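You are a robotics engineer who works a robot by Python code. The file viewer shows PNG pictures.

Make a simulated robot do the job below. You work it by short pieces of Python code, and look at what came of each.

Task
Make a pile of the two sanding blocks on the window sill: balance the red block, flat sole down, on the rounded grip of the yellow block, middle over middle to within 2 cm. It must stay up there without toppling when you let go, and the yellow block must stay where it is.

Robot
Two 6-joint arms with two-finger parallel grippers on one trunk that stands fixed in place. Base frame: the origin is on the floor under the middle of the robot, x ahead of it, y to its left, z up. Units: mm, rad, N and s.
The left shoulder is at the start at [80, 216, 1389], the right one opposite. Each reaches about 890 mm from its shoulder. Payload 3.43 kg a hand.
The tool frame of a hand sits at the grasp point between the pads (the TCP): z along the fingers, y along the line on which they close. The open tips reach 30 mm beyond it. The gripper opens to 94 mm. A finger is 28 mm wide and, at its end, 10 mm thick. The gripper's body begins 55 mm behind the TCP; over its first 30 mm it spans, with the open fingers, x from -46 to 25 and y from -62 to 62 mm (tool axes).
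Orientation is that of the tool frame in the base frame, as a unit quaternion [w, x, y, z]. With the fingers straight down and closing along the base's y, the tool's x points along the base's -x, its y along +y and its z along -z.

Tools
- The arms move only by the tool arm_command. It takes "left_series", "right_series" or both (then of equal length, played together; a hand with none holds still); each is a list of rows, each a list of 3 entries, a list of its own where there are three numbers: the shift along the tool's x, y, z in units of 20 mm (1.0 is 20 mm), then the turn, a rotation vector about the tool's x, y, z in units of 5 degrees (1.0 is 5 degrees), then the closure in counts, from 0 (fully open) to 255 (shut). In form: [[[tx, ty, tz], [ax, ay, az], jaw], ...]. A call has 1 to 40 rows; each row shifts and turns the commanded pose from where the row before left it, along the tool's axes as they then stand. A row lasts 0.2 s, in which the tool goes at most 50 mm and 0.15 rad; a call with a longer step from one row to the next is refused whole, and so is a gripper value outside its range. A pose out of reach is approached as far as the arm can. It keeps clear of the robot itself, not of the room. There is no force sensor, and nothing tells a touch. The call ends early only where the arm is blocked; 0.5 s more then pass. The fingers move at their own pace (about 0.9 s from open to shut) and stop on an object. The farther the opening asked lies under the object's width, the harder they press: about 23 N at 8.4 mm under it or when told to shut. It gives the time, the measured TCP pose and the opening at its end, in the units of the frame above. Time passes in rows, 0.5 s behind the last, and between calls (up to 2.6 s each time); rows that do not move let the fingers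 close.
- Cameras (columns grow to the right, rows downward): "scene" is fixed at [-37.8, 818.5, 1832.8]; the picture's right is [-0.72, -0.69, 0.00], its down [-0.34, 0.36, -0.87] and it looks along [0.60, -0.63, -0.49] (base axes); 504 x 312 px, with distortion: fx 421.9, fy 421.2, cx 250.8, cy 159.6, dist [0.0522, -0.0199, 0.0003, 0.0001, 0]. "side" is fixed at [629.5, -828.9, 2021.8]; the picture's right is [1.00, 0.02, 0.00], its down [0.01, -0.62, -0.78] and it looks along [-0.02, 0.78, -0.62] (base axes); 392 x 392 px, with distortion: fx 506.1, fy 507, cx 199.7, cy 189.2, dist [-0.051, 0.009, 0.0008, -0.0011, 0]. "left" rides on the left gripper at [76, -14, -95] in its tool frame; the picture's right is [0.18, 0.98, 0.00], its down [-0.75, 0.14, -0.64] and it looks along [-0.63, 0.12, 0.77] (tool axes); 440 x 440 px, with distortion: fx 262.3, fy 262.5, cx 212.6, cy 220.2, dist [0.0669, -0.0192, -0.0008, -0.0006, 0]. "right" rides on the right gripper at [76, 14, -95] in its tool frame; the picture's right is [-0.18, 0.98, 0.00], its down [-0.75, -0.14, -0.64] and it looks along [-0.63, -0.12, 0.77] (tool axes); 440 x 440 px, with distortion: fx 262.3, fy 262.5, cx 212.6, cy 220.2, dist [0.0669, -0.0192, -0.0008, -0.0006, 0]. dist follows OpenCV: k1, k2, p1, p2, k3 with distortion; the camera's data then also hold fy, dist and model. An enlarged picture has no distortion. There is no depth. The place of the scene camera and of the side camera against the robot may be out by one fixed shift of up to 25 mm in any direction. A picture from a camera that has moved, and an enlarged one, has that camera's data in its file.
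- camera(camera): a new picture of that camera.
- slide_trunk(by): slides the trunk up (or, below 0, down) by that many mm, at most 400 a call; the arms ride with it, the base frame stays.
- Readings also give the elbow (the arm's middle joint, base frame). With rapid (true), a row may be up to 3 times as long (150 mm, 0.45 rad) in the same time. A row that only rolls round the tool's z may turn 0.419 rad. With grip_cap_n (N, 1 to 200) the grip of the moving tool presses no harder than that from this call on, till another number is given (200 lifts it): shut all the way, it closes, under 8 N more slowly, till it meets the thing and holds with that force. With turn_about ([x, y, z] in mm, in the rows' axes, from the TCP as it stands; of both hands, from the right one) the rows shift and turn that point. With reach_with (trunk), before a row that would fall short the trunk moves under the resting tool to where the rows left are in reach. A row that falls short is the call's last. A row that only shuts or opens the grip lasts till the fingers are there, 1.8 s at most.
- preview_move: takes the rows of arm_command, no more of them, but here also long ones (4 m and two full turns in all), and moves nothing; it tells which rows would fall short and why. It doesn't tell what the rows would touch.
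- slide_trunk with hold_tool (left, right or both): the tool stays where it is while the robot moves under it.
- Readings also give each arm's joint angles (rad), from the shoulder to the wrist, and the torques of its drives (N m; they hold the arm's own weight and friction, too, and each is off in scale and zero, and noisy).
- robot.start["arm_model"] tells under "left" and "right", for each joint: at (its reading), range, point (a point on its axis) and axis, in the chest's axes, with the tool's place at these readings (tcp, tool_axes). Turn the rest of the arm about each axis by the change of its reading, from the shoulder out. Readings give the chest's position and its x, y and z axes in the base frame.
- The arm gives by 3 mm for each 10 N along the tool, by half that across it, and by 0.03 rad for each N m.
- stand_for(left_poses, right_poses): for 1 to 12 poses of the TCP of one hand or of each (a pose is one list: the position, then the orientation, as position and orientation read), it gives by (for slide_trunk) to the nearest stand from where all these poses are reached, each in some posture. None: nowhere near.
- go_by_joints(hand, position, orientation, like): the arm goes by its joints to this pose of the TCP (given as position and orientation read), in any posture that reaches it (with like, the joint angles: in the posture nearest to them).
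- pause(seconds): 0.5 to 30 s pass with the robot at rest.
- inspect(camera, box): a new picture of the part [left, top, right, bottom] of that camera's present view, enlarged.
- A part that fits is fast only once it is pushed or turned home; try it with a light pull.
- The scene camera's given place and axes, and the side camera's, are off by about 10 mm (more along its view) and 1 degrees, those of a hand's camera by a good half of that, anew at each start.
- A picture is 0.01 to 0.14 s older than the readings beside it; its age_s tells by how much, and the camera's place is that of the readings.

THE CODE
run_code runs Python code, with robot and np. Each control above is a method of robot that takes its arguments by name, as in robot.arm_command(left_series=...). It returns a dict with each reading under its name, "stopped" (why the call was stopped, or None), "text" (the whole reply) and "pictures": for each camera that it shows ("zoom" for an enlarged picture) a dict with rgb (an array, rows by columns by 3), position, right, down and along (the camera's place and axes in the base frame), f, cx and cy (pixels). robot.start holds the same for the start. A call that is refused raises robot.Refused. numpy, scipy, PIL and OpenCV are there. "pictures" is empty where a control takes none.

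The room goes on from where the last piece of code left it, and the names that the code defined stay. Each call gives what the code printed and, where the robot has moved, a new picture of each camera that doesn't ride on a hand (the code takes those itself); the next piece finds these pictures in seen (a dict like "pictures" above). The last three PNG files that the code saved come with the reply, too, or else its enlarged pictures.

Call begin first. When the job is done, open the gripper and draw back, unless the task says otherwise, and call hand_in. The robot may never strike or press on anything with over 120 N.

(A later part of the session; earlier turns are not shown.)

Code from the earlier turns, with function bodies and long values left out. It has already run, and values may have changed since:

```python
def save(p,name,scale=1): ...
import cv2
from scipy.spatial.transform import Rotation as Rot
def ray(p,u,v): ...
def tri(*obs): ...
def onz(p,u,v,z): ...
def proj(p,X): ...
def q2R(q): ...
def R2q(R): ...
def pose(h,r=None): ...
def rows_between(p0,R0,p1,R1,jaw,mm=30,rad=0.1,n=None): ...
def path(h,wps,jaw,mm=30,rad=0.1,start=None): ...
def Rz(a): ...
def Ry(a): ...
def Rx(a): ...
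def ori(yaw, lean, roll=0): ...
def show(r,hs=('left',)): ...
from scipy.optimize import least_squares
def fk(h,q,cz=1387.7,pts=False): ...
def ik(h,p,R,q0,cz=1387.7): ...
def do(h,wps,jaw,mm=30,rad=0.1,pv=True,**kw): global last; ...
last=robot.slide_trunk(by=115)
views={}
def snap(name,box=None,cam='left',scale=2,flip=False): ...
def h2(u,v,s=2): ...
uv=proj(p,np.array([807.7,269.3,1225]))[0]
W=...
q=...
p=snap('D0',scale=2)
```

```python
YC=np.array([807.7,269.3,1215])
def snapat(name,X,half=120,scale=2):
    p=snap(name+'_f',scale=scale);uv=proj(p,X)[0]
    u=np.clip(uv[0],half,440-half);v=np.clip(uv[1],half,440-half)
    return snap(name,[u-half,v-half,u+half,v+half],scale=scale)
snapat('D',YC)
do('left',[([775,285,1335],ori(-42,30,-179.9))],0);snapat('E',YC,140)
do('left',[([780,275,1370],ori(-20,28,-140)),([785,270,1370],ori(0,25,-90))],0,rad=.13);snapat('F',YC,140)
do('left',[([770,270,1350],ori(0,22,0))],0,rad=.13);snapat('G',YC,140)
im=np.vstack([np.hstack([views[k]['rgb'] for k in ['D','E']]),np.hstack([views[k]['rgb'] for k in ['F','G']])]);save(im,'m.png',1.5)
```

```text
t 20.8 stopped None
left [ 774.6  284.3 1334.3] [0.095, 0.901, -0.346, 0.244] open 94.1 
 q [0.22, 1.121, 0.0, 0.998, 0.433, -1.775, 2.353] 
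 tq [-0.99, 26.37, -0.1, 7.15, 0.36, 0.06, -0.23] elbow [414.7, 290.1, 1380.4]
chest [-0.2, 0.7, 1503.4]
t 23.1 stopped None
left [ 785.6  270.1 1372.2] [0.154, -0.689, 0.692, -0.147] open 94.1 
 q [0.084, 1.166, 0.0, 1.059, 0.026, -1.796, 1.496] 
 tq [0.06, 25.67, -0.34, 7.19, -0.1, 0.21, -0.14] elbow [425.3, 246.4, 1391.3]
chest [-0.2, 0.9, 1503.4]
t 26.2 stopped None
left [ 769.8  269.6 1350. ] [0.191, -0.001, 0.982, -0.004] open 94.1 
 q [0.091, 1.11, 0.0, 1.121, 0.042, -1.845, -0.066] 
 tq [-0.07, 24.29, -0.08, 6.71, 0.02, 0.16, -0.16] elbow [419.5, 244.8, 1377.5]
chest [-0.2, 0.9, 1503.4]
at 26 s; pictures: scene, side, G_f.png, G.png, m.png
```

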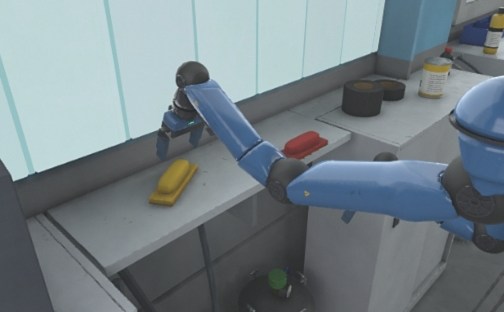

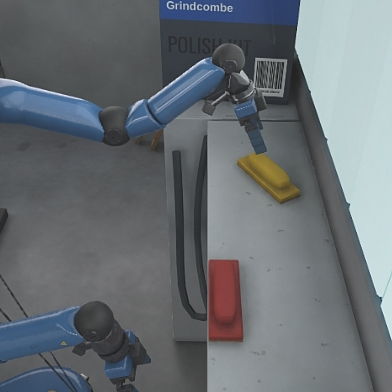

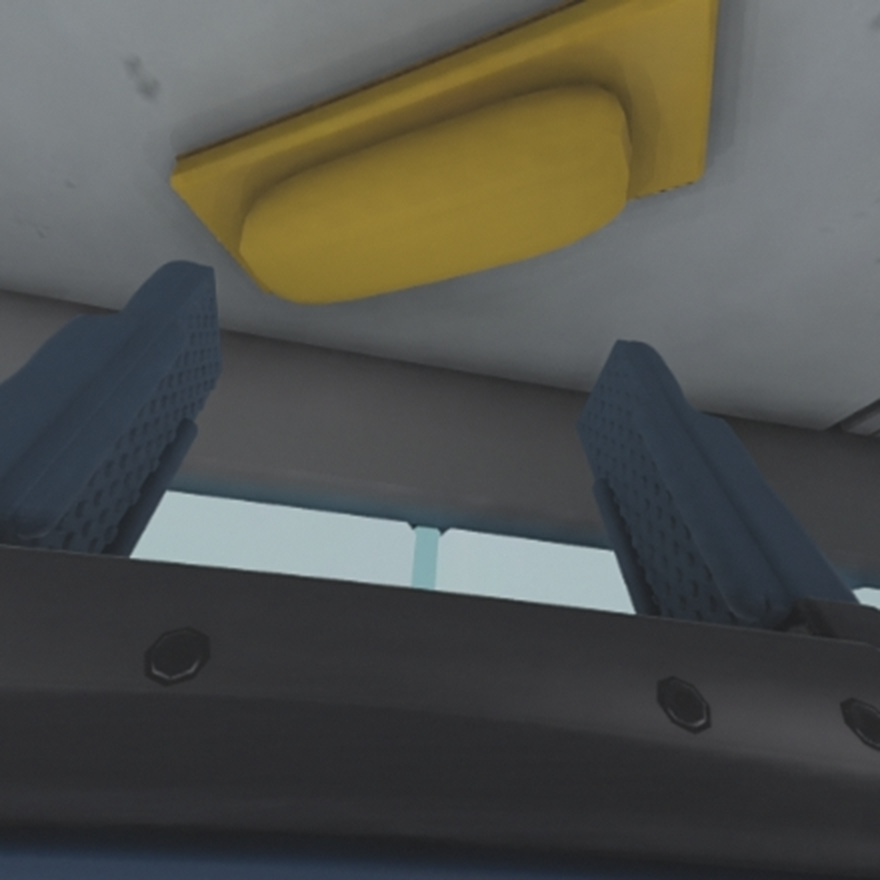

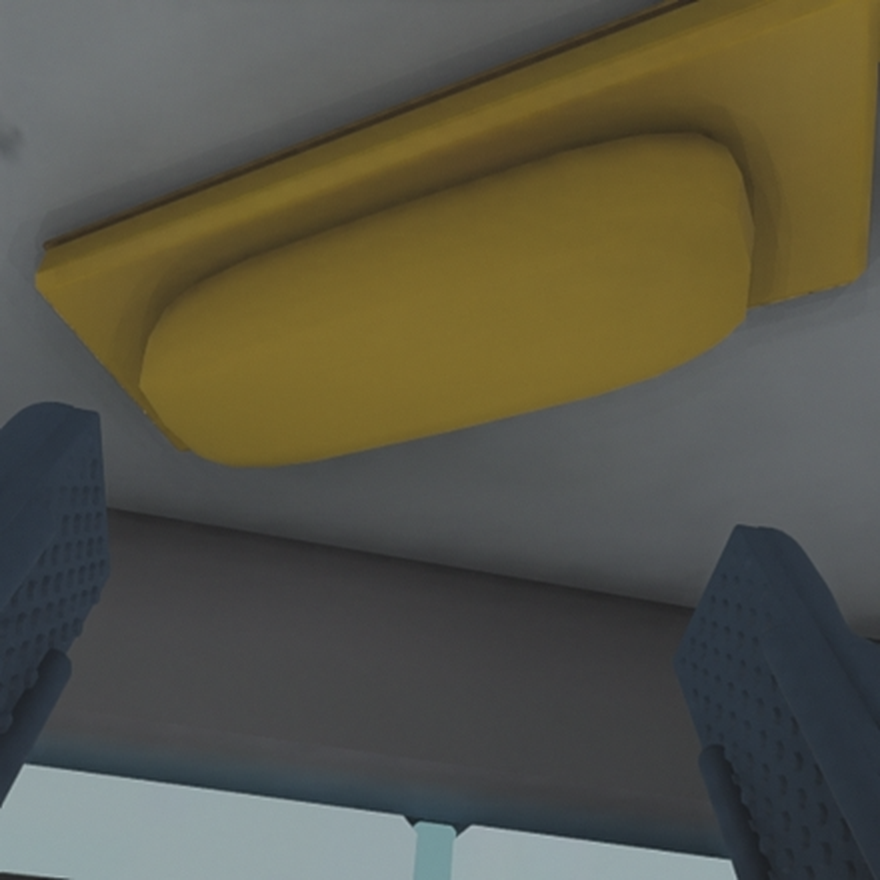

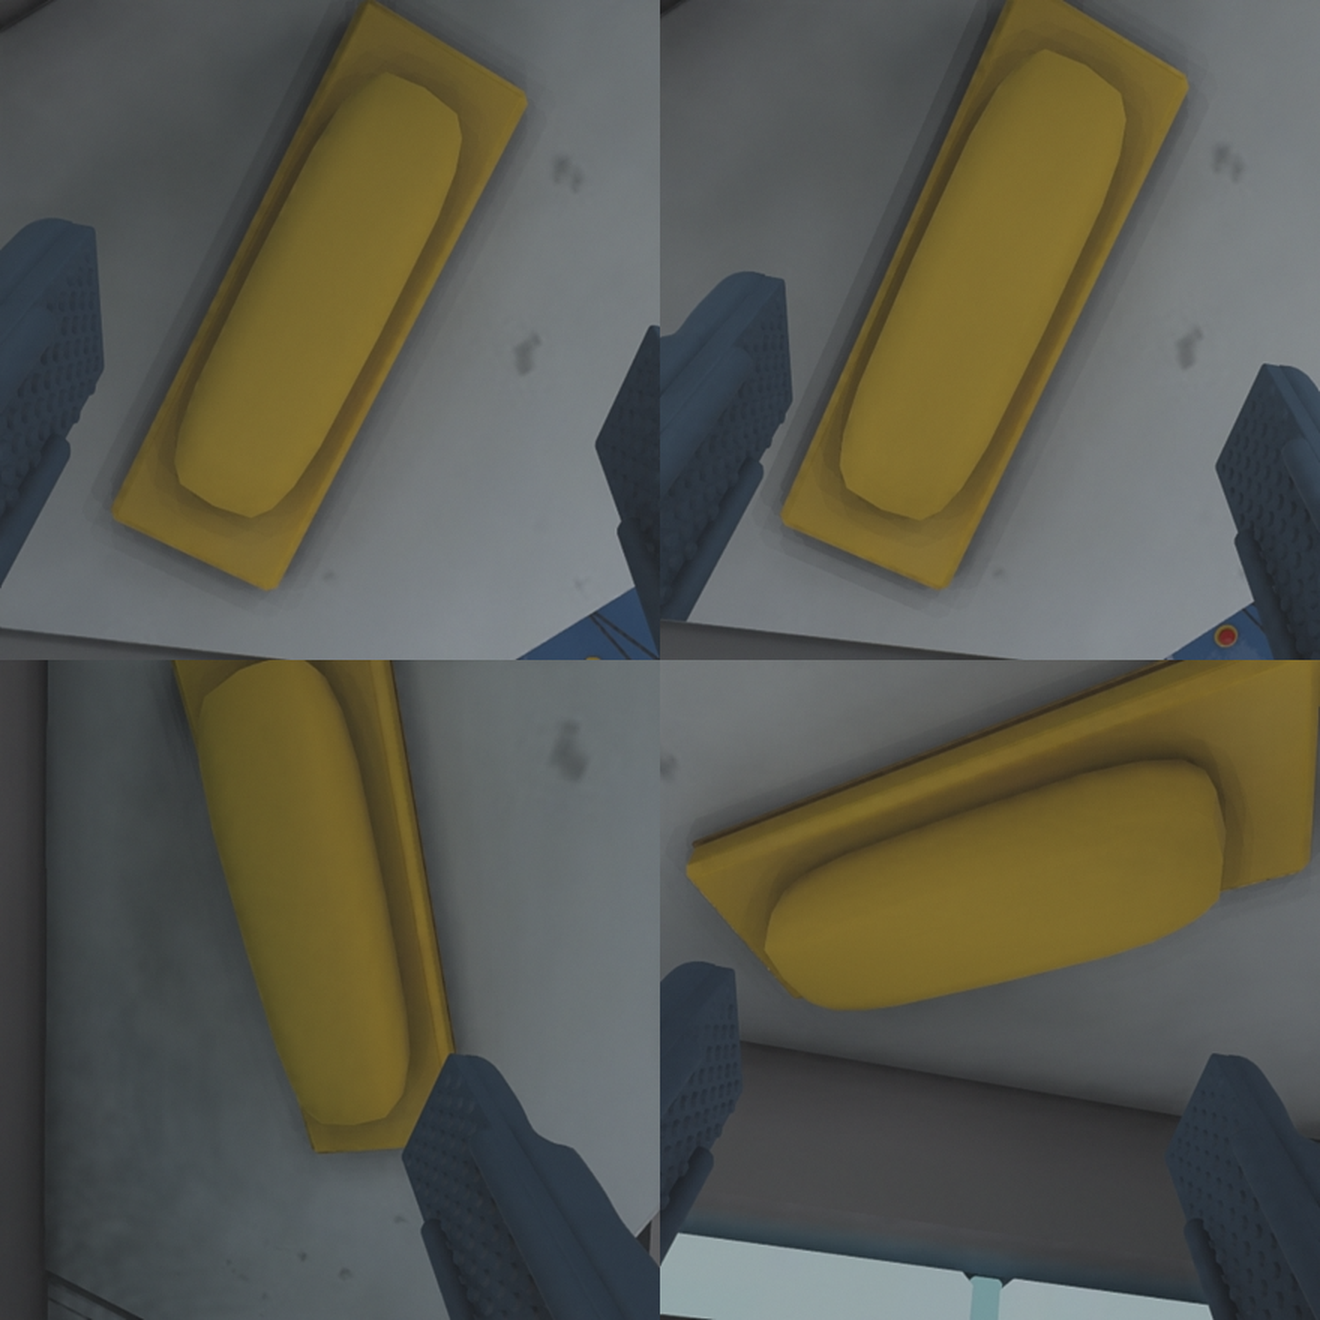

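```python
from scipy.spatial import ConvexHull
from skimage import measure
```

```text
Traceback (most recent call last):
  File "code12", line 3, in <module>
    from skimage import measure
ModuleNotFoundError: No module named 'skimage'
at 26 s; pictures: none, as the robot has not moved
```

```python
from scipy.spatial import ConvexHull
from scipy import ndimage as ndi
def contour(p,col,n=160):
    im=p['rgb'].astype(float);im=ndi.gaussian_filter(im,(.6,.6,0));R,G,B=im[...,0],im[...,1],im[...,2]
    if col=='y':
        s=(R+G)/2-B; m=(s/(R+G+B+10)>0.13)&(G>0.62*R)
    else:
        s=R-(G+B)/2; m=(s/(R+G+B+10)>0.13)&(G<0.62*R)
    lab,k=ndi.label(m)
    if k==0: return np.zeros((0,2))
    m=lab==(1+np.argmax(ndi.sum(m,lab,range(1,k+1))));m=ndi.binary_fill_holes(m)
    blue=ndi.binary_dilation(ndi.binary_opening((B-R)/(R+G+B+10)>0.11,iterations=1),iterations=6)
    cs=max(cv2.findContours(m.astype(np.uint8),cv2.RETR_EXTERNAL,cv2.CHAIN_APPROX_NONE)[0],key=len)[:,0].astype(float)
    sm=ndi.gaussian_filter(m.astype(float),2);gy,gx=np.gradient(sm);out=[]
    for u,v in cs[::max(1,len(cs)//n)]:
        if min(u,v)<5 or u>im.shape[1]-6 or v>im.shape[0]-6 or blue[int(v),int(u)]: continue
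        g=-np.array([gx[int(v),int(u)],gy[int(v),int(u)]]);g/=np.linalg.norm(g)+1e-9
        t=np.linspace(-3,3,25);pr=ndi.map_coordinates(s,[v+t*g[1],u+t*g[0]],order=1)
        hi,lo=pr[:5].mean(),pr[-3:].mean();mid=(hi+lo)/2
        j=np.where((pr[:-1]>=mid)&(pr[1:]<mid))[0]
        if len(j)==0: continue
        j=j[-1];tt=t[j]+(pr[j]-mid)/(pr[j]-pr[j+1])*.25
        out.append([u+tt*g[0],v+tt*g[1]])
    return np.array(out)
def normpts(p,uv):
    if p.get('dist') is not None:
        K=np.array([[p['f'],0,p['cx']],[0,p.get('fy',p['f']),p['cy']],[0,0,1]])
        return cv2.undistortPoints(uv[:,None].astype(float),K,np.array(p['dist'],float))[:,0]
    return (uv-[p['cx'],p['cy']])/p['f']
def camof(p,he):
    C=np.array([p['right'],p['down'],p['along']],float).T
    U,_,Vt=np.linalg.svd(C);C=U@Vt
    return np.array(p['position'])+C@he[:3],C@Rot.from_rotvec(np.radians(he[3:6])).as_matrix()
th=np.linspace(0,2*np.pi,32,endpoint=False);ph=np.linspace(-np.pi/2,np.pi/2,21)
sp=lambda x,e:np.sign(x)*np.abs(x)**e
def shapes(s):
    L,Wd,H,ch,a,b,c,zc,e1,e2=s
    base=[]
    for sx in(-1,1):
        for sy in(-1,1):
            base+=[[sx*L/2,sy*Wd/2,0],[sx*L/2,sy*(Wd/2-ch),H-ch],[sx*(L/2-ch),sy*Wd/2,H-ch],[sx*(L/2-ch),sy*(Wd/2-ch),H]]
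    T,P=np.meshgrid(th,ph)
    g=np.stack([a*sp(np.sin(P),e1),b*sp(np.cos(P),e1)*sp(np.cos(T),e2),zc+c*sp(np.cos(P),e1)*sp(np.sin(T),e2)],-1).reshape(-1,3)
    return np.array(base),g
def sdist(poly,pts):
    e=ConvexHull(poly).equations;return (pts@e[:,:2].T+e[:,2]).max(1)
def sil_res(p,pts,he,T,Rb,sh):
    o,C=camof(p,he);ds=[]
    for V in sh:
        X=(V@Rb.T+T-o)@C;ds.append(sdist(X[:,:2]/np.maximum(X[:,2:],5),pts))
    return np.minimum(*ds)*np.linalg.norm(T-o)
yv=['A','B2','B0','C','C0','D','D_f','E','E_f','F','F_f','G','G_f']
yc={k:normpts(views[k],contour(views[k],'y',120)) for k in yv}
s0=np.array([200,68,21,3,72,20,19,39,.4,.5])
def fy_(x,split=False):
    sh=shapes(x[10:]);r=[sil_res(views[k],yc[k],x[4:10],x[:3],Rz(x[3]),sh) for k in yv]
    return r if split else np.r_[np.concatenate(r),x[4:7]/5,x[7:10]/.6]
x0=np.r_[807.7,269.3,1196,-58.5,np.zeros(6),s0]
sol=least_squares(fy_,x0,loss='soft_l1',f_scale=.5,x_scale=np.r_[np.ones(18),.05,.05],max_nfev=40,diff_step=None)
xs=sol.x;print(xs[:4],xs[4:10],xs[10:])
for k,r in zip(yv,fy_(xs,True)): print(k,len(r),round(r.mean(),2),round(r.std(),2))
```

```text
code13:36: RuntimeWarning: divide by zero encountered in power
  sp=lambda x,e:np.sign(x)*np.abs(x)**e
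code13:36: RuntimeWarning: invalid value encountered in multiply
  sp=lambda x,e:np.sign(x)*np.abs(x)**e
Traceback (most recent call last):
  File "code13", line 60, in <module>
    sol=least_squares(fy_,x0,loss='soft_l1',f_scale=.5,x_scale=np.r_[np.ones(18),.05,.05],max_nfev=40,diff_step=None)
  File "code13", line 57, in fy_
    sh=shapes(x[10:]);r=[sil_res(views[k],yc[k],x[4:10],x[:3],Rz(x[3]),sh) for k in yv]
                         ~~~~~~~^^^^^^^^^^^^^^^^^^^^^^^^^^^^^^^^^^^^^^^^^^
  File "code13", line 51, in sil_res
    X=(V@Rb.T+T-o)@C;ds.append(sdist(X[:,:2]/np.maximum(X[:,2:],5),pts))
                               ~~~~~^^^^^^^^^^^^^^^^^^^^^^^^^^^^^^^^^^^
  File "code13", line 47, in sdist
    e=ConvexHull(poly).equations;return (pts@e[:,:2].T+e[:,2]).max(1)
      ~~~~~~~~~~^^^^^^
ValueError: Points cannot contain NaN
at 26 s; pictures: none, as the robot has not moved
```

```python
lo=np.r_[x0[:4]-15,-15*np.ones(3),-3*np.ones(3),180,55,14,.5,55,14,12,30,.15,.15]
hi=np.r_[x0[:4]+15,15*np.ones(3),3*np.ones(3),220,75,28,6,85,26,26,48,1,1]
sol=least_squares(fy_,x0,bounds=(lo,hi),loss='soft_l1',f_scale=.5,x_scale=np.r_[np.ones(18),.05,.05],max_nfev=40)
xs=sol.x;print(xs[:4],xs[4:10],xs[10:])
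for k,r in zip(yv,fy_(xs,True)): print(k,len(r),round(r.mean(),2),round(r.std(),2))
def cproj(p,X,he):
    o,C=camof(p,he);q=dict(p,position=o,right=C[:,0],down=C[:,1],along=C[:,2]);return proj(q,X)
def overlay(p,he,items,scale=1.5):
    im=cv2.resize(p['rgb'],None,fx=scale,fy=scale,interpolation=cv2.INTER_CUBIC).copy()
    for T,Rb,sh in items:
        for V in sh:
            uv=(cproj(p,V@Rb.T+T,he)+.5)*scale-.5;hh=uv[ConvexHull(uv).vertices]
            cv2.polylines(im,[np.clip(hh*16,-1e6,1e6).astype(np.int32)],True,(0,255,255),1,cv2.LINE_AA,4)
    return im
ims=[overlay(views[k],xs[4:10],[(xs[:3],Rz(xs[3]),shapes(xs[10:]))],1) for k in ['A','B2','C','D','F','G']]
save(np.vstack([np.hstack(ims[:3]),np.hstack(ims[3:])]),'m.png')
```

```text
[ 810.35  268.25 1205.78  -58.52] [ 1.47  2.92 10.34  0.34  0.26 -0.19] [200.34  66.36  14.     4.07  74.73  22.5   17.39  30.     0.52   0.51]
A 127 0.14 0.52
B2 121 -0.3 0.72
B0 127 -0.5 0.76
C 130 0.04 0.57
C0 141 -0.17 0.5
D 124 -0.13 0.4
D_f 121 -0.09 0.63
E 124 0.12 0.58
E_f 145 0.0 0.6
F 93 -0.04 2.1
F_f 108 -0.51 2.63
G 100 0.31 0.54
G_f 111 0.5 0.65
at 26 s; pictures: m.png
```

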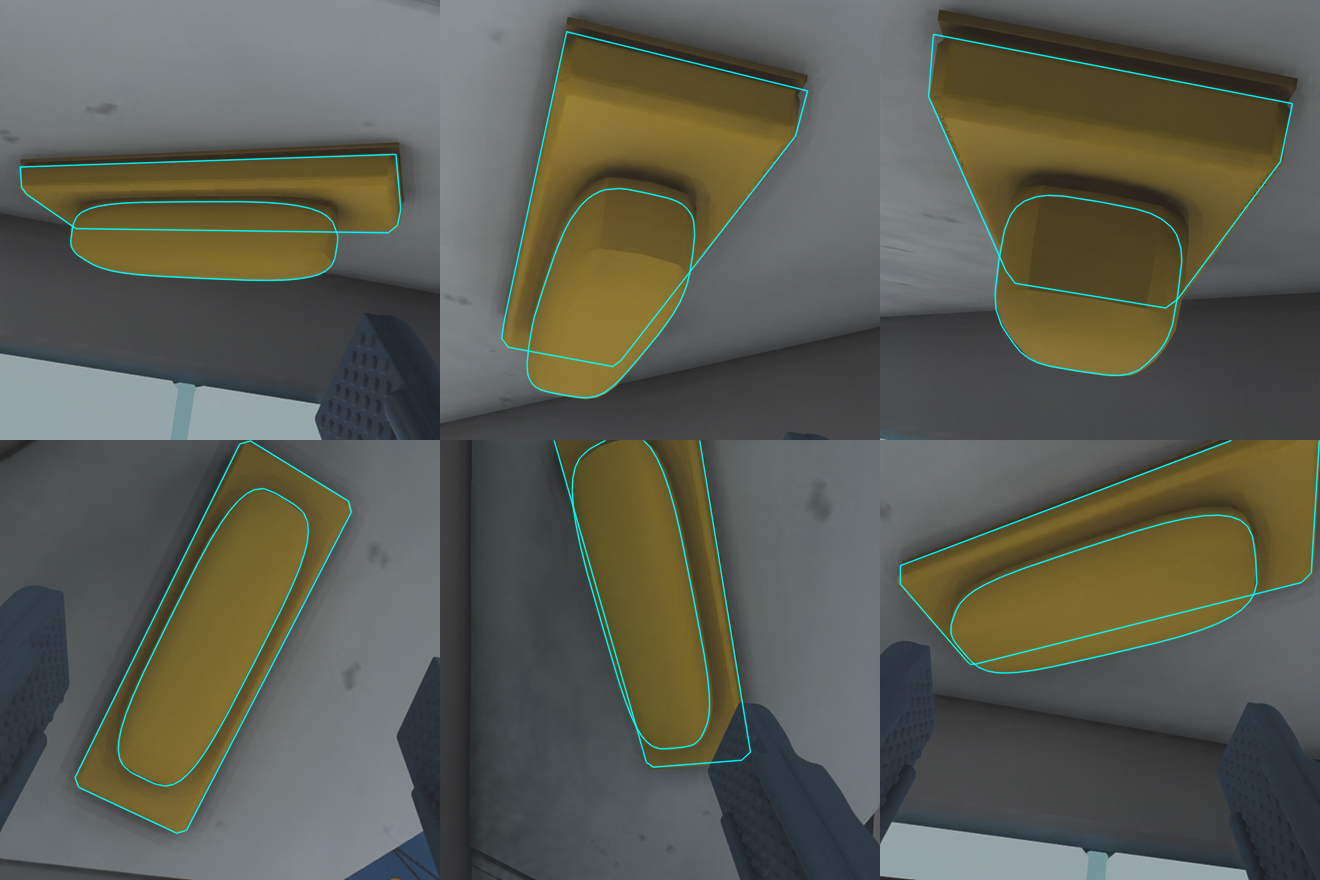

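```python
he=xs[4:10].copy()
def cal(p,he_=None):
    o,C=camof(p,he if he_ is None else he_);return dict(p,position=o,right=C[:,0],down=C[:,1],along=C[:,2])
print(tri((cal(views['A']),*h2(798,286)),(cal(views['B2']),*h2(256,35)),(cal(views['C']),*h2(119,19))))
print(tri((cal(views['B2']),*h2(735,150)),(cal(views['C']),*h2(835,157))))
print(tri((cal(views['A']),*h2(41,320)),(cal(views['G']),*h2(44,243))))
W=[([720,200,1385],ori(-20,30,-70)),([680,50,1385],ori(-50,30,-140)),([675,-110,1370],ori(-90,30,-179.9))]
q=np.array(last['left_joint angles'])
for P,R in W:
    q,e=ik('left',np.array(P),R,q,1503);print(q,e)
do('left',W,0,rad=.13)
RC=np.array([680,-145,1220])
snapat('H',RC,140)
```

```text
(array([ 729.76,  336.55, 1201.31]), [0.6, 0.7, 0.4])
(array([ 787.57,  369.81, 1200.18]), [0.2, 0.2])
(array([ 834.92,  165.17, 1201.72]), [0.0, 0.0])
[ 0.04  0.98  0.    1.51  0.21 -1.99  0.97] 0.0
[-0.16  0.96  0.    1.53  0.39 -2.01  1.98] 10.7
[-0.36  1.19  0.    0.97  0.52 -1.91  2.17] 0.0
PREVIEW: left hand would fall short: row 10, 11, 12, 13, 14, 15, 16, 17, 18, 19 (row 10: joint 5 at its end (1 is at the shoulder); short by 19.0 mm and 0.087 rad; another posture of the arm reaches the last pose; with reach_with the robot looks for a place from which the rows are in reach)
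at 26 s; pictures: scene, side, H_f.png, H.png
```

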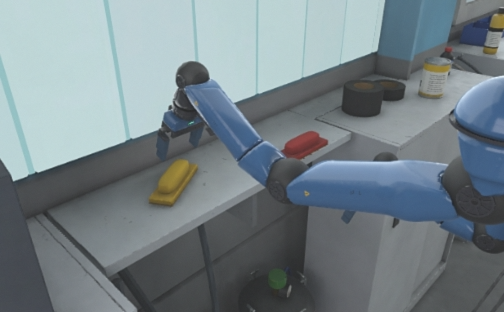

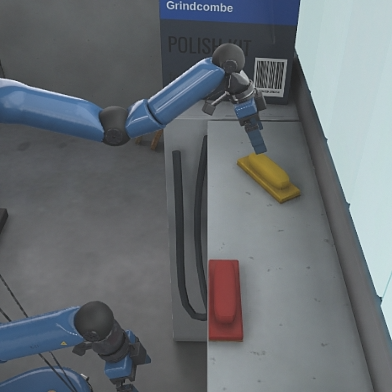

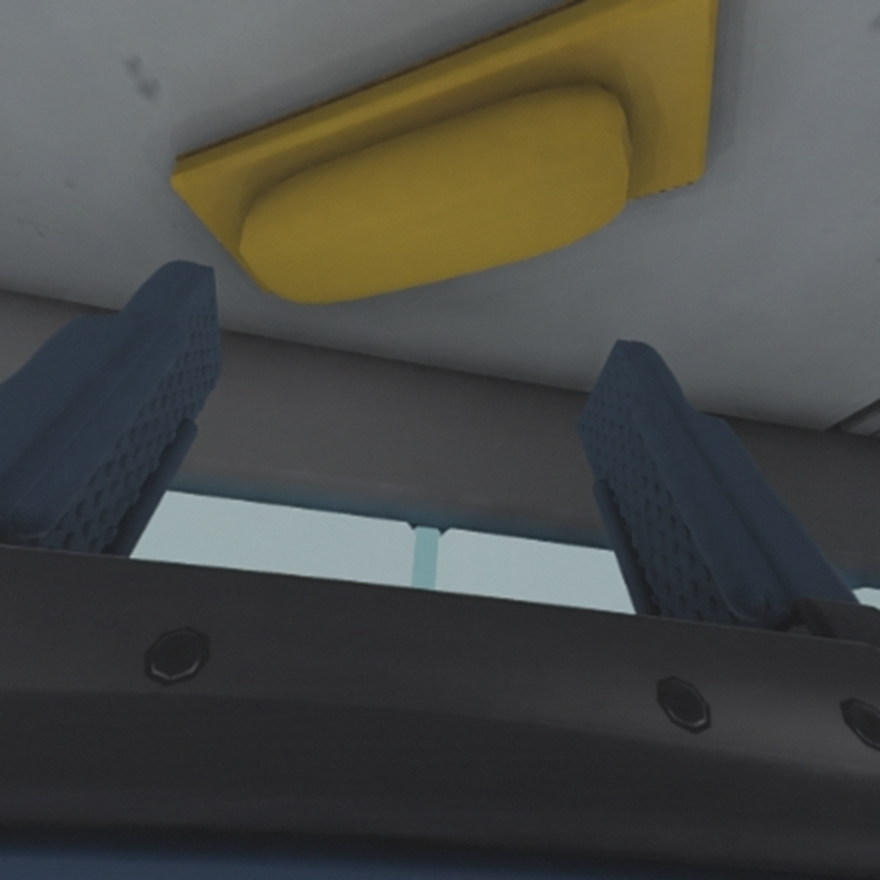

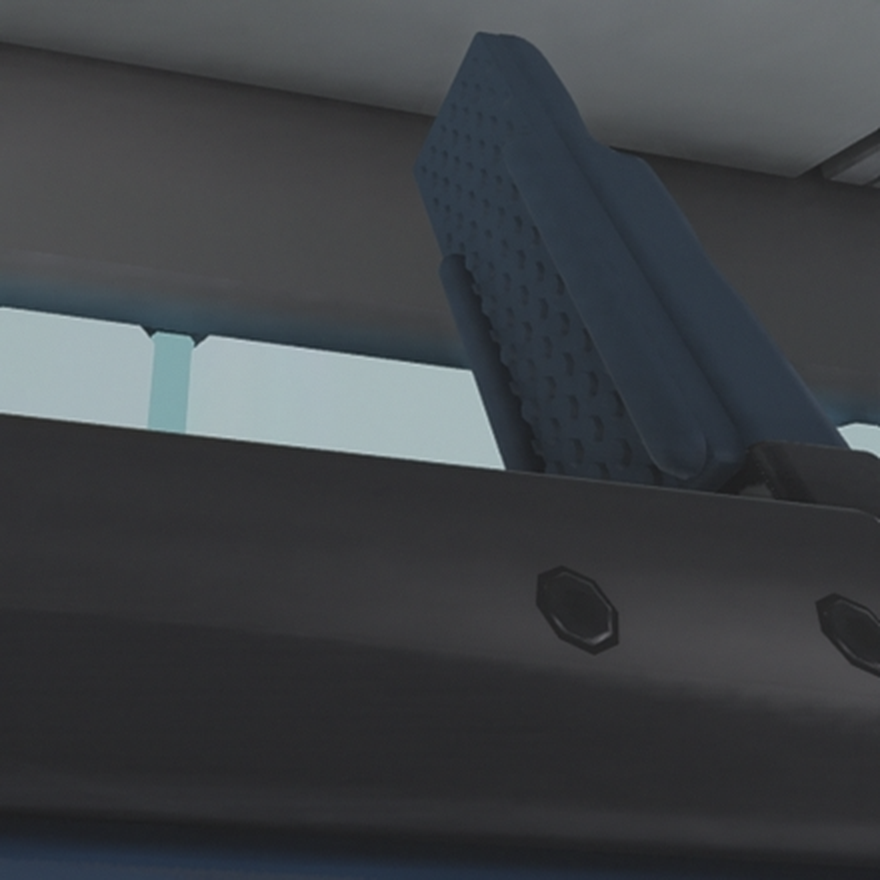

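```python
W=[([770,200,1350],ori(-20,30,-70)),([740,50,1350],ori(-50,30,-140)),([680,-115,1350],ori(-90,30,-179.9))]
q=np.array(last['left_joint angles'])
for P,R in W:
    q,e=ik('left',np.array(P),R,q,1503);print(q,e)
if do('left',W,0,rad=.13):
    snapat('H',RC,140)
```

```text
[ 0.03  1.03  0.    1.26  0.19 -1.79  0.93] 0.0
[-0.15  1.04  0.    1.22  0.35 -1.84  1.88] 0.0
[-0.36  1.18  0.    0.92  0.51 -1.86  2.14] 0.0
t 30.9 stopped None
left [ 681.8 -116.1 1347. ] [-0.18, -0.683, 0.684, -0.181] open 94.1 
 q [-0.365, 1.183, 0.0, 0.908, 0.499, -1.848, 2.135] 
 tq [0.27, 25.29, -0.16, 7.66, 0.51, -0.09, -0.2] elbow [403.2, 90.8, 1399.2]
chest [0.7, -0.7, 1501.8]
at 31 s; pictures: scene, side, H_f.png, H.png
```

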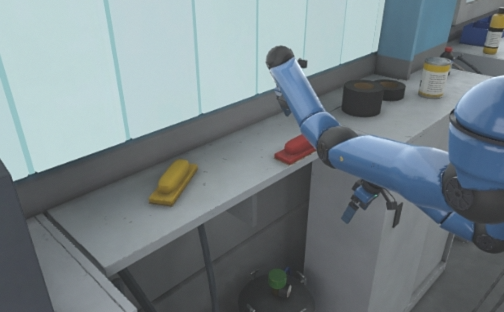

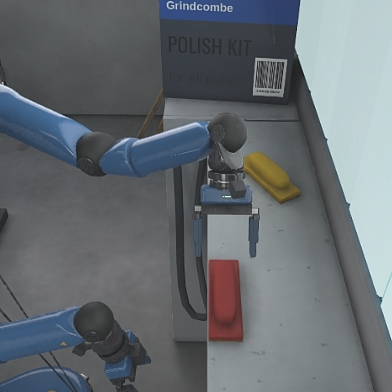

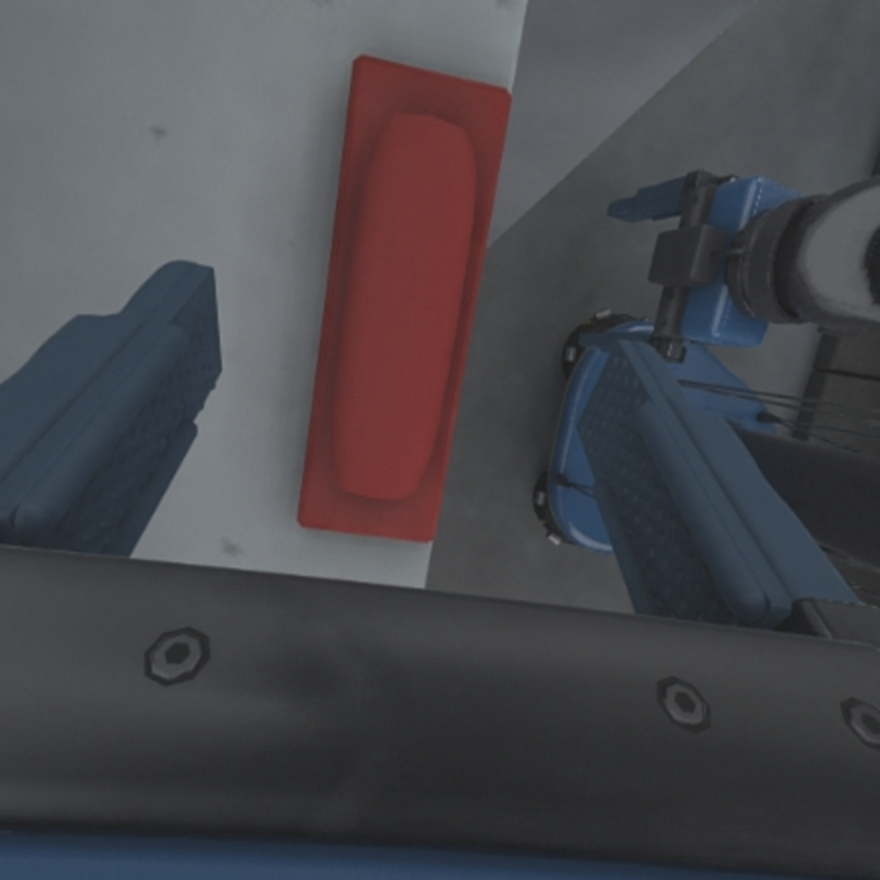

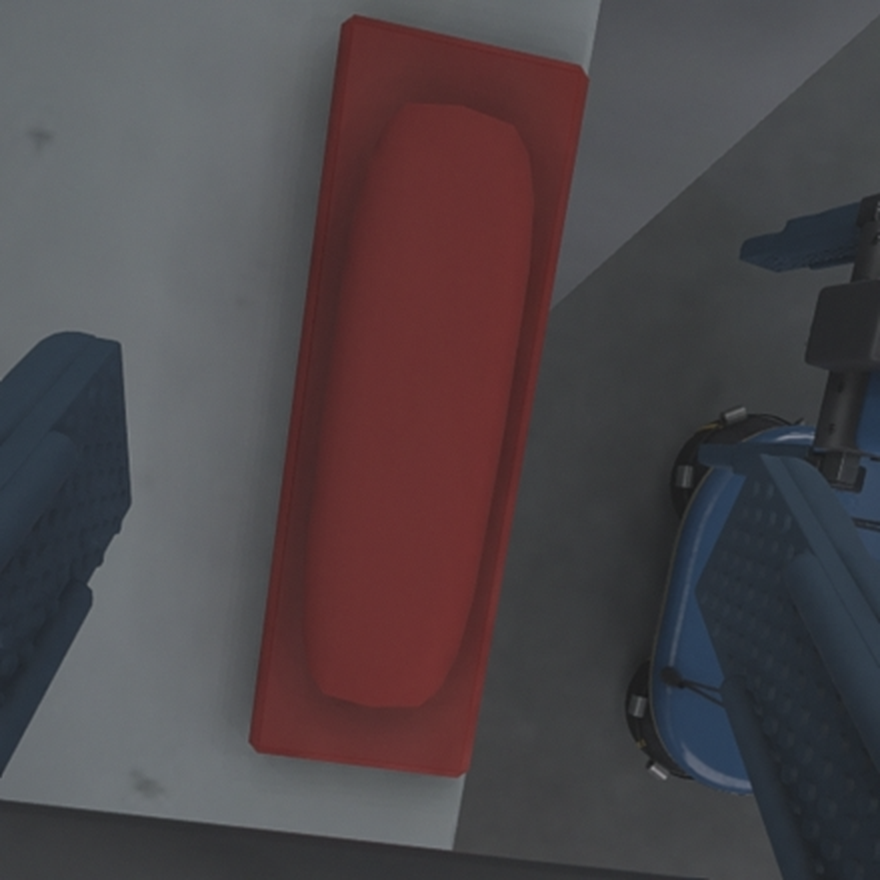

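```python
SH=shapes(xs[10:])
def fitpose(keys,col,T0,yaw0,free_z=True,tilt=False,he_=None):
    he_=he if he_ is None else he_
    cs={k:normpts(views[k],contour(views[k],col,160)) for k in keys}
    def Rb(x): return Rz(x[3])@(Ry(x[4])@Rx(x[5]) if tilt else np.eye(3))
    def f(x):
        r=np.concatenate([sil_res(views[k],cs[k],he_,x[:3],Rb(x),SH) for k in keys])
        return np.r_[r,(x[2]-T0[2])*(0.01 if free_z else 100),x[4:]*.01]
    s=least_squares(f,np.r_[T0,yaw0,0,0],loss='soft_l1',f_scale=.5)
    print('fit',s.x,'rms',s.fun.std().round(2),'n',len(s.fun));return s.x[:3],Rb(s.x),s.x
fitpose(['H','H_f'],'r',[680,-145,1205.8],-90,False)
fitpose(['H','H_f'],'r',[680,-145,1205.8],-90,True)
fitpose(['E','E_f','D','D_f'],'y',xs[:3],-58,True)
p=views['H_f'];P,R=p['tcp']
for hh in (np.zeros(6),he):
  for uv in [(213,267),(221,372),(617,341),(577,426)]:
    o,d=ray(cal(p,hh),*h2(*uv));o=R.T@(o-P);d=R.T@d
    print(uv,o+d*(30-o[2])/d[2])
```

```text
fit [ 685.   -142.16 1205.8   -89.75    0.      0.  ] rms 0.31 n 388
fit [ 685.01 -142.04 1206.28  -89.75    0.      0.  ] rms 0.26 n 388
fit [ 810.23  268.62 1205.86  -58.62    0.      0.  ] rms 0.49 n 705
(213, 267) [ 17.82 -55.97  30.  ]
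(221, 372) [-12.32 -56.07  30.  ]
(617, 341) [17.49 47.94 30.  ]
(577, 426) [-11.69  48.25  30.  ]
(213, 267) [ 12.91 -50.44  30.  ]
(221, 372) [-15.56 -50.33  30.  ]
(617, 341) [13.12 48.17 30.  ]
(577, 426) [-14.45  48.52  30.  ]
at 31 s; pictures: none, as the robot has not moved
```

```python
Rg=ori(-89.75,30,180)
G=np.array([685.0,-131.0,1256.5])
do('left',[(G+[0,0,35],Rg)],0,mm=15)
def err(P,R):
    p,r=pose('left');print('err',p-P,np.degrees(Rot.from_matrix(r@R.T).as_rotvec()))
err(G+[0,0,35],Rg)
snap('I_f')
Tr,Rr,xr=fitpose(['I_f'],'r',[685,-142,1205.8],-89.75,True)
```

```text
t 32.3 stopped None
left [ 685.  -131.2 1290.5] [0.182, 0.684, -0.681, 0.186] open 94.1 
 q [-0.384, 1.124, 0.0, 0.841, 0.489, -1.726, 2.096] 
 tq [0.12, 24.74, 0.12, 7.58, 0.55, 0.0, -0.21] elbow [396.4, 88.6, 1380.8]
chest [-0.1, -0.3, 1503.3]
err [ 0.  -0.2 -1. ] [-0.18 -0.25  0.07]
fit [ 684.2  -143.11 1202.98  -89.85    0.      0.  ] rms 4.12 n 183
at 32 s; pictures: scene, side, I_f.png
```

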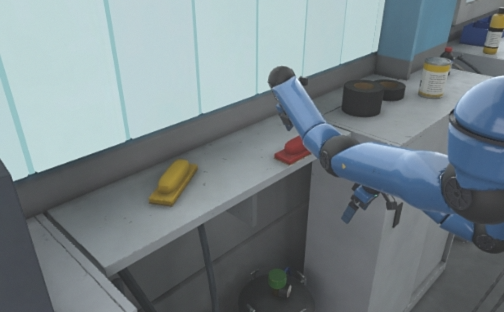

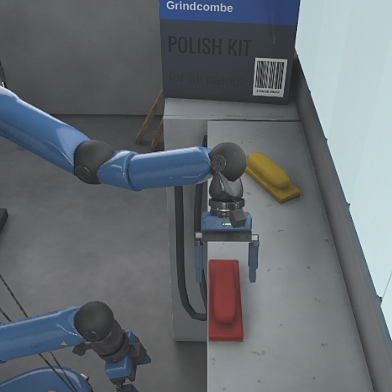

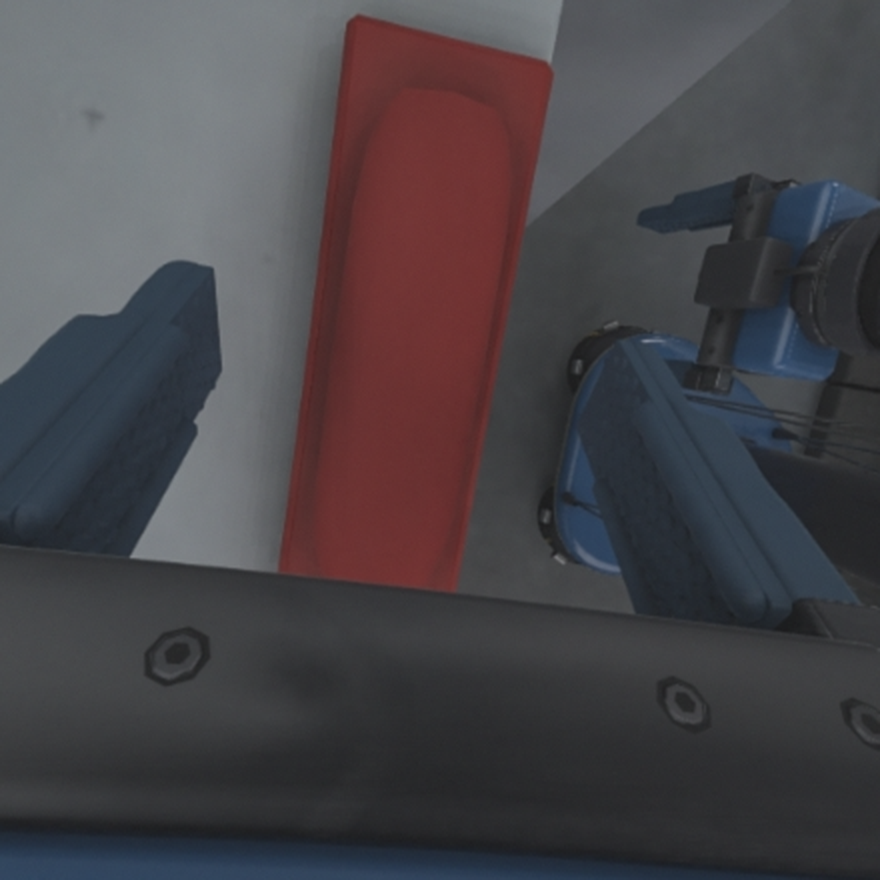

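```python
bl=normpts(views['I_f'],np.array([[60,277.],[220,295.],[380,312.]]));bline=np.polyfit(bl[:,0],bl[:,1],1)
def fitpose(keys,col,T0,yaw0,free_z=True,tilt=False,he_=None,filt=None):
    he_=he if he_ is None else he_
    cs={}
    for k in keys:
        c=normpts(views[k],contour(views[k],col,200));c=c[c[:,1]<np.polyval(bline,c[:,0])-.025]
        cs[k]=c if filt is None else filt(k,c)
    def Rb(x): return Rz(x[3])@(Ry(x[4])@Rx(x[5]) if tilt else np.eye(3))
    def f(x):
        r=np.concatenate([sil_res(views[k],cs[k],he_,x[:3],Rb(x),SH) for k in keys])
        return np.r_[r,(x[2]-T0[2])*(0.01 if free_z else 100),x[4:]*.01]
    s=least_squares(f,np.r_[T0,yaw0,0,0],loss='cauchy',f_scale=.7)
    print('fit',s.x,'rms',s.fun.std().round(2),'n',len(s.fun));return s.x[:3],Rb(s.x),s.x
fitpose(['I_f'],'r',[685,-142,1205.8],-89.75,True)
do('left',[(G,Rg)],0,mm=8);err(G,Rg)
snap('J_f')
fitpose(['J_f'],'r',[685,-142,1205.8],-89.75,False)
z=robot.inspect(camera='scene',box=[260,105,344,175]);save(z['pictures']['zoom'],'z0.png',1.5)
z=robot.inspect(camera='side',box=[175,240,275,350]);save(z['pictures']['zoom'],'z1.png',1.5)
```

```text
fit [ 684.25 -142.15 1204.48  -89.86    0.      0.  ] rms 0.17 n 210
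t 33.8 stopped None
left [ 686.1 -131.2 1258.9] [0.183, 0.686, -0.681, 0.181] open 94.1 
 q [-0.384, 1.096, 0.0, 0.798, 0.482, -1.67, 2.065] 
 tq [-0.42, 25.17, -0.23, 8.17, 0.53, -0.07, -0.23] elbow [395.6, 93.3, 1371.1]
chest [-0.1, -0.2, 1503.3]
err [ 1.1 -0.2  2.4] [0.18 0.26 0.1 ]
fit [ 685.13 -144.61 1205.8   -89.86    0.      0.  ] rms 0.11 n 142
at 34 s; pictures: scene, side, J_f.png, z0.png, z1.png
```

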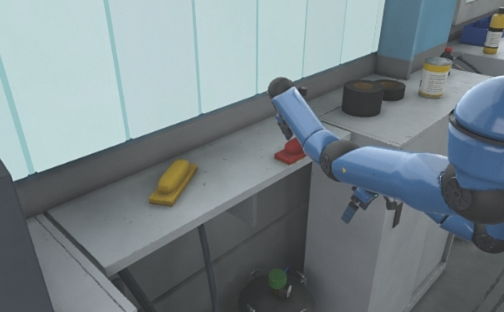

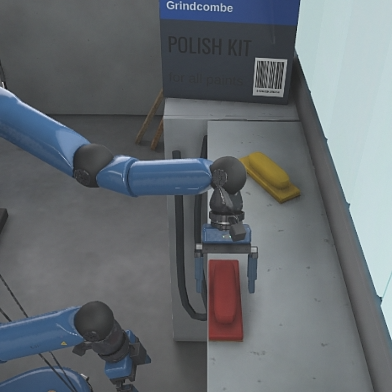

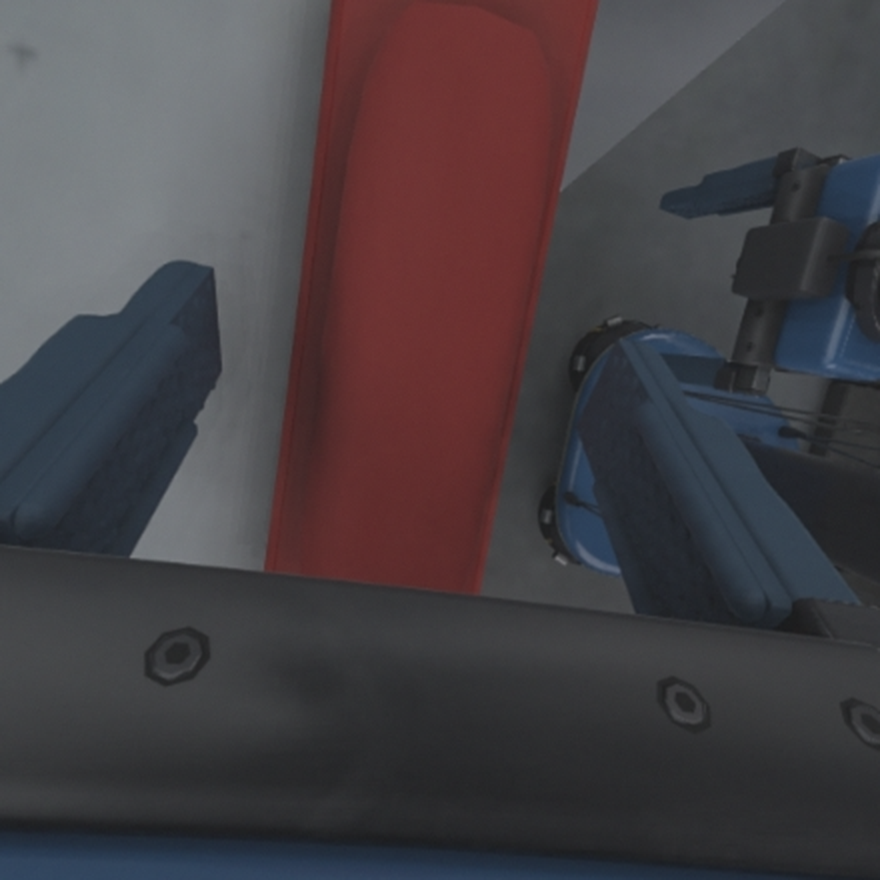

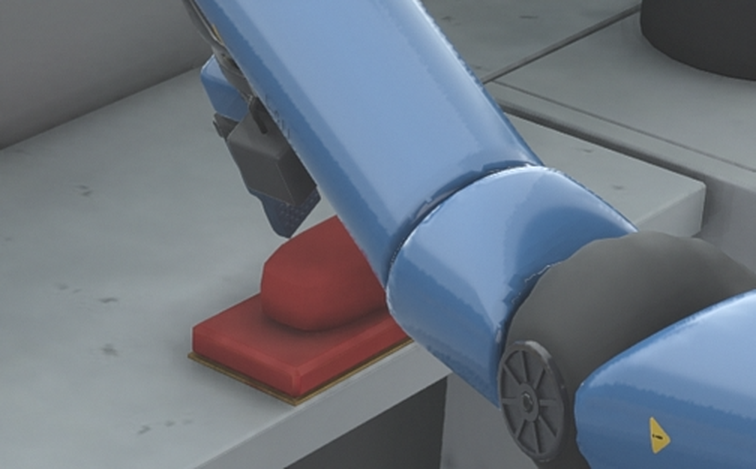

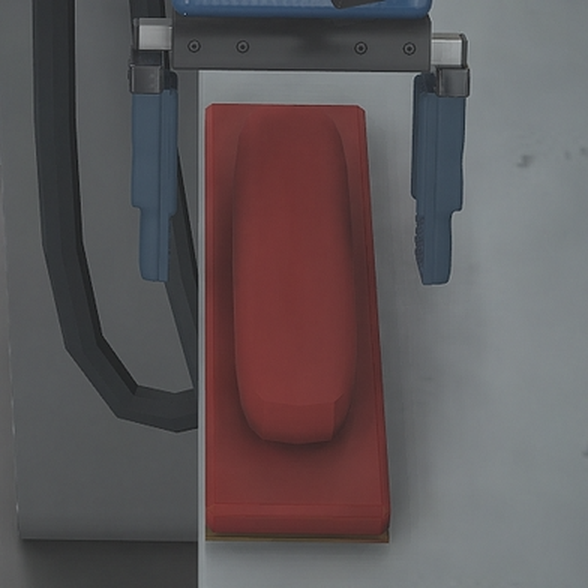

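```python
def shift(dv,jaw,n=1,rv=(0,0,0),extra=0,**kw):
    global last
    p,R=pose('left');R1=Rot.from_rotvec(np.radians(rv)).as_matrix()@R
    rows=rows_between(p,R,p+np.array(dv,float),R1,jaw,n=n)+[[[0,0,0],[0,0,0],jaw]]*extra
    last=robot.arm_command(left_series=rows,**kw);show(last);return last
shift([-.7,0,-1.5],0)
z0=[[0,0,0],[0,0,0]]
last=robot.arm_command(left_series=[z0+[j] for j in (60,100,120,135,150,170,255,255)]);show(last)
snap('K_f');err(G,Rg)
fitpose(['K_f'],'r',[685,-142,1205.8],-89.75,False)
z=robot.inspect(camera='side',box=[175,240,275,350]);save(z['pictures']['zoom'],'z1.png',1.5);views['sideK']=z['pictures']['zoom']
```

```text
t 34.4 stopped None
left [ 683.5 -130.5 1255.3] [0.183, 0.686, -0.681, 0.181] open 94.1 
 q [-0.384, 1.089, 0.0, 0.806, 0.482, -1.67, 2.066] 
 tq [0.54, 25.73, -0.07, 7.51, 0.62, 0.13, -0.33] elbow [394.0, 90.3, 1368.7]
chest [-0.2, -0.1, 1503.3]
t 37.3 stopped None
left [ 684.  -130.5 1256.9] [0.181, 0.685, -0.682, 0.181] open 40.1 
 q [-0.384, 1.094, 0.0, 0.799, 0.482, -1.669, 2.063] 
 tq [-0.15, 23.26, -0.47, 6.63, 0.19, -0.14, -0.2] elbow [396.9, 88.0, 1369.4]
chest [-0.2, -1.0, 1502.6]
err [-1.   0.5  0.4] [ 0.34  0.06 -0.02]
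fit [ 684.83 -143.98 1205.8   -89.62    0.      0.  ] rms 6.37 n 153
at 37 s; pictures: scene, side, K_f.png, z1.png
```

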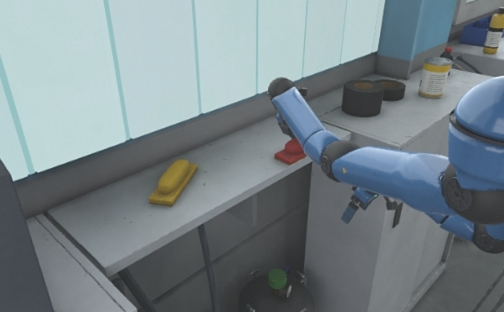

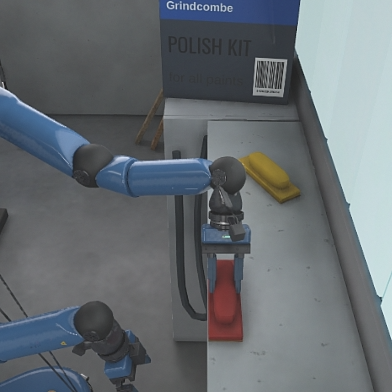

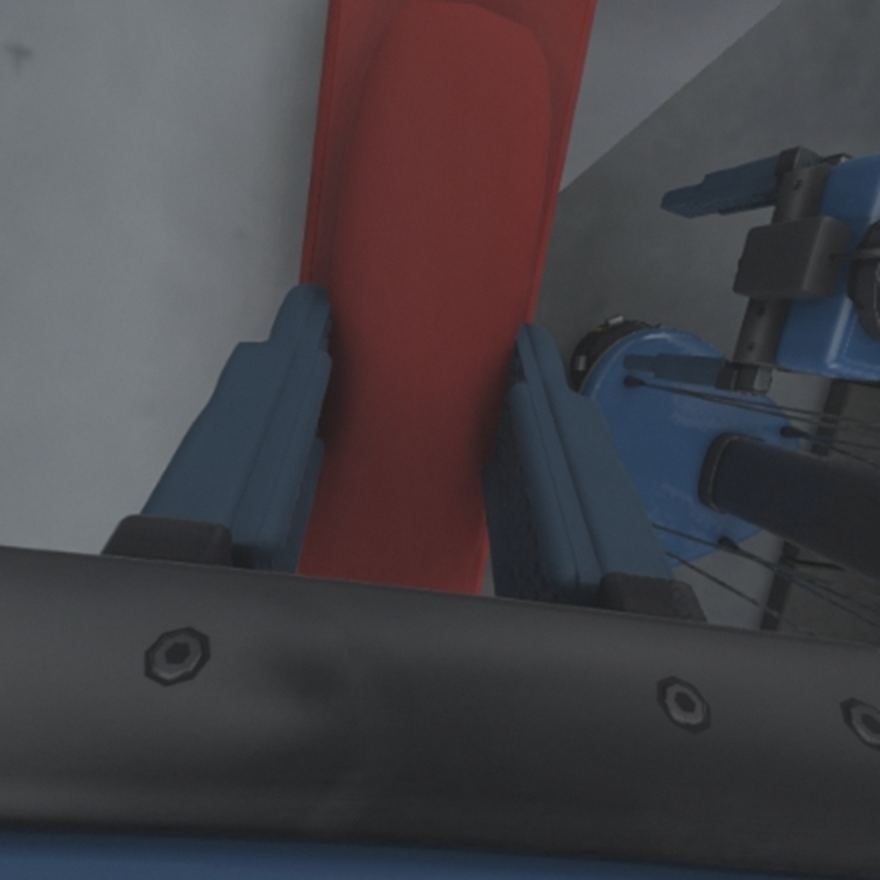

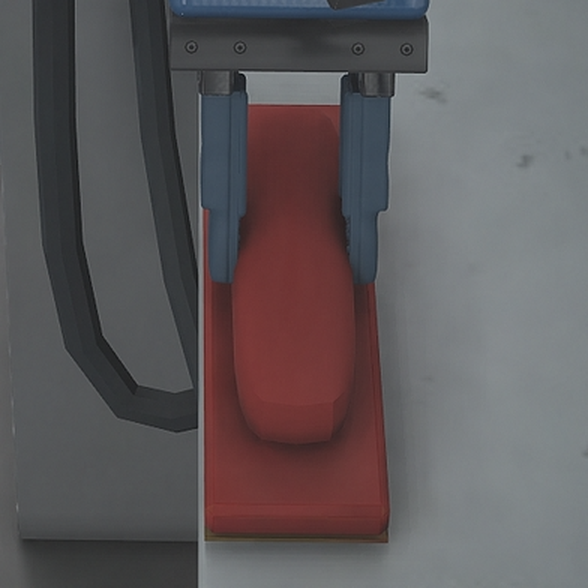

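```python
shift([0,0,25],255,n=5)
snap('L_f')
shift([0,0,60],255,n=6)
snap('M_f')
save(np.hstack([views[k]['rgb'] for k in ['K_f','L_f','M_f']]),'m.png')
z=robot.inspect(camera='side',box=[175,200,295,350]);save(z['pictures']['zoom'],'z1.png',1.5)
```

```text
t 38.9 stopped None
left [ 684.9 -128.5 1281.4] [0.183, 0.685, -0.681, 0.182] open 40.1 
 q [-0.382, 1.121, 0.0, 0.822, 0.483, -1.714, 2.086] 
 tq [-0.56, 27.09, -0.75, 8.4, 0.83, 0.14, -0.29] elbow [398.8, 87.2, 1379.8]
chest [-0.6, -0.5, 1502.1]
t 40.5 stopped None
left [ 686.9 -130.9 1341.4] [0.182, 0.686, -0.681, 0.181] open 40.1 
 q [-0.384, 1.211, 0.0, 0.826, 0.492, -1.796, 2.131] 
 tq [-0.17, 27.64, -0.92, 8.23, 0.74, 0.25, -0.23] elbow [407.3, 86.5, 1409.8]
chest [-0.4, -0.6, 1502.1]
at 41 s; pictures: scene, side, M_f.png, m.png, z1.png
```

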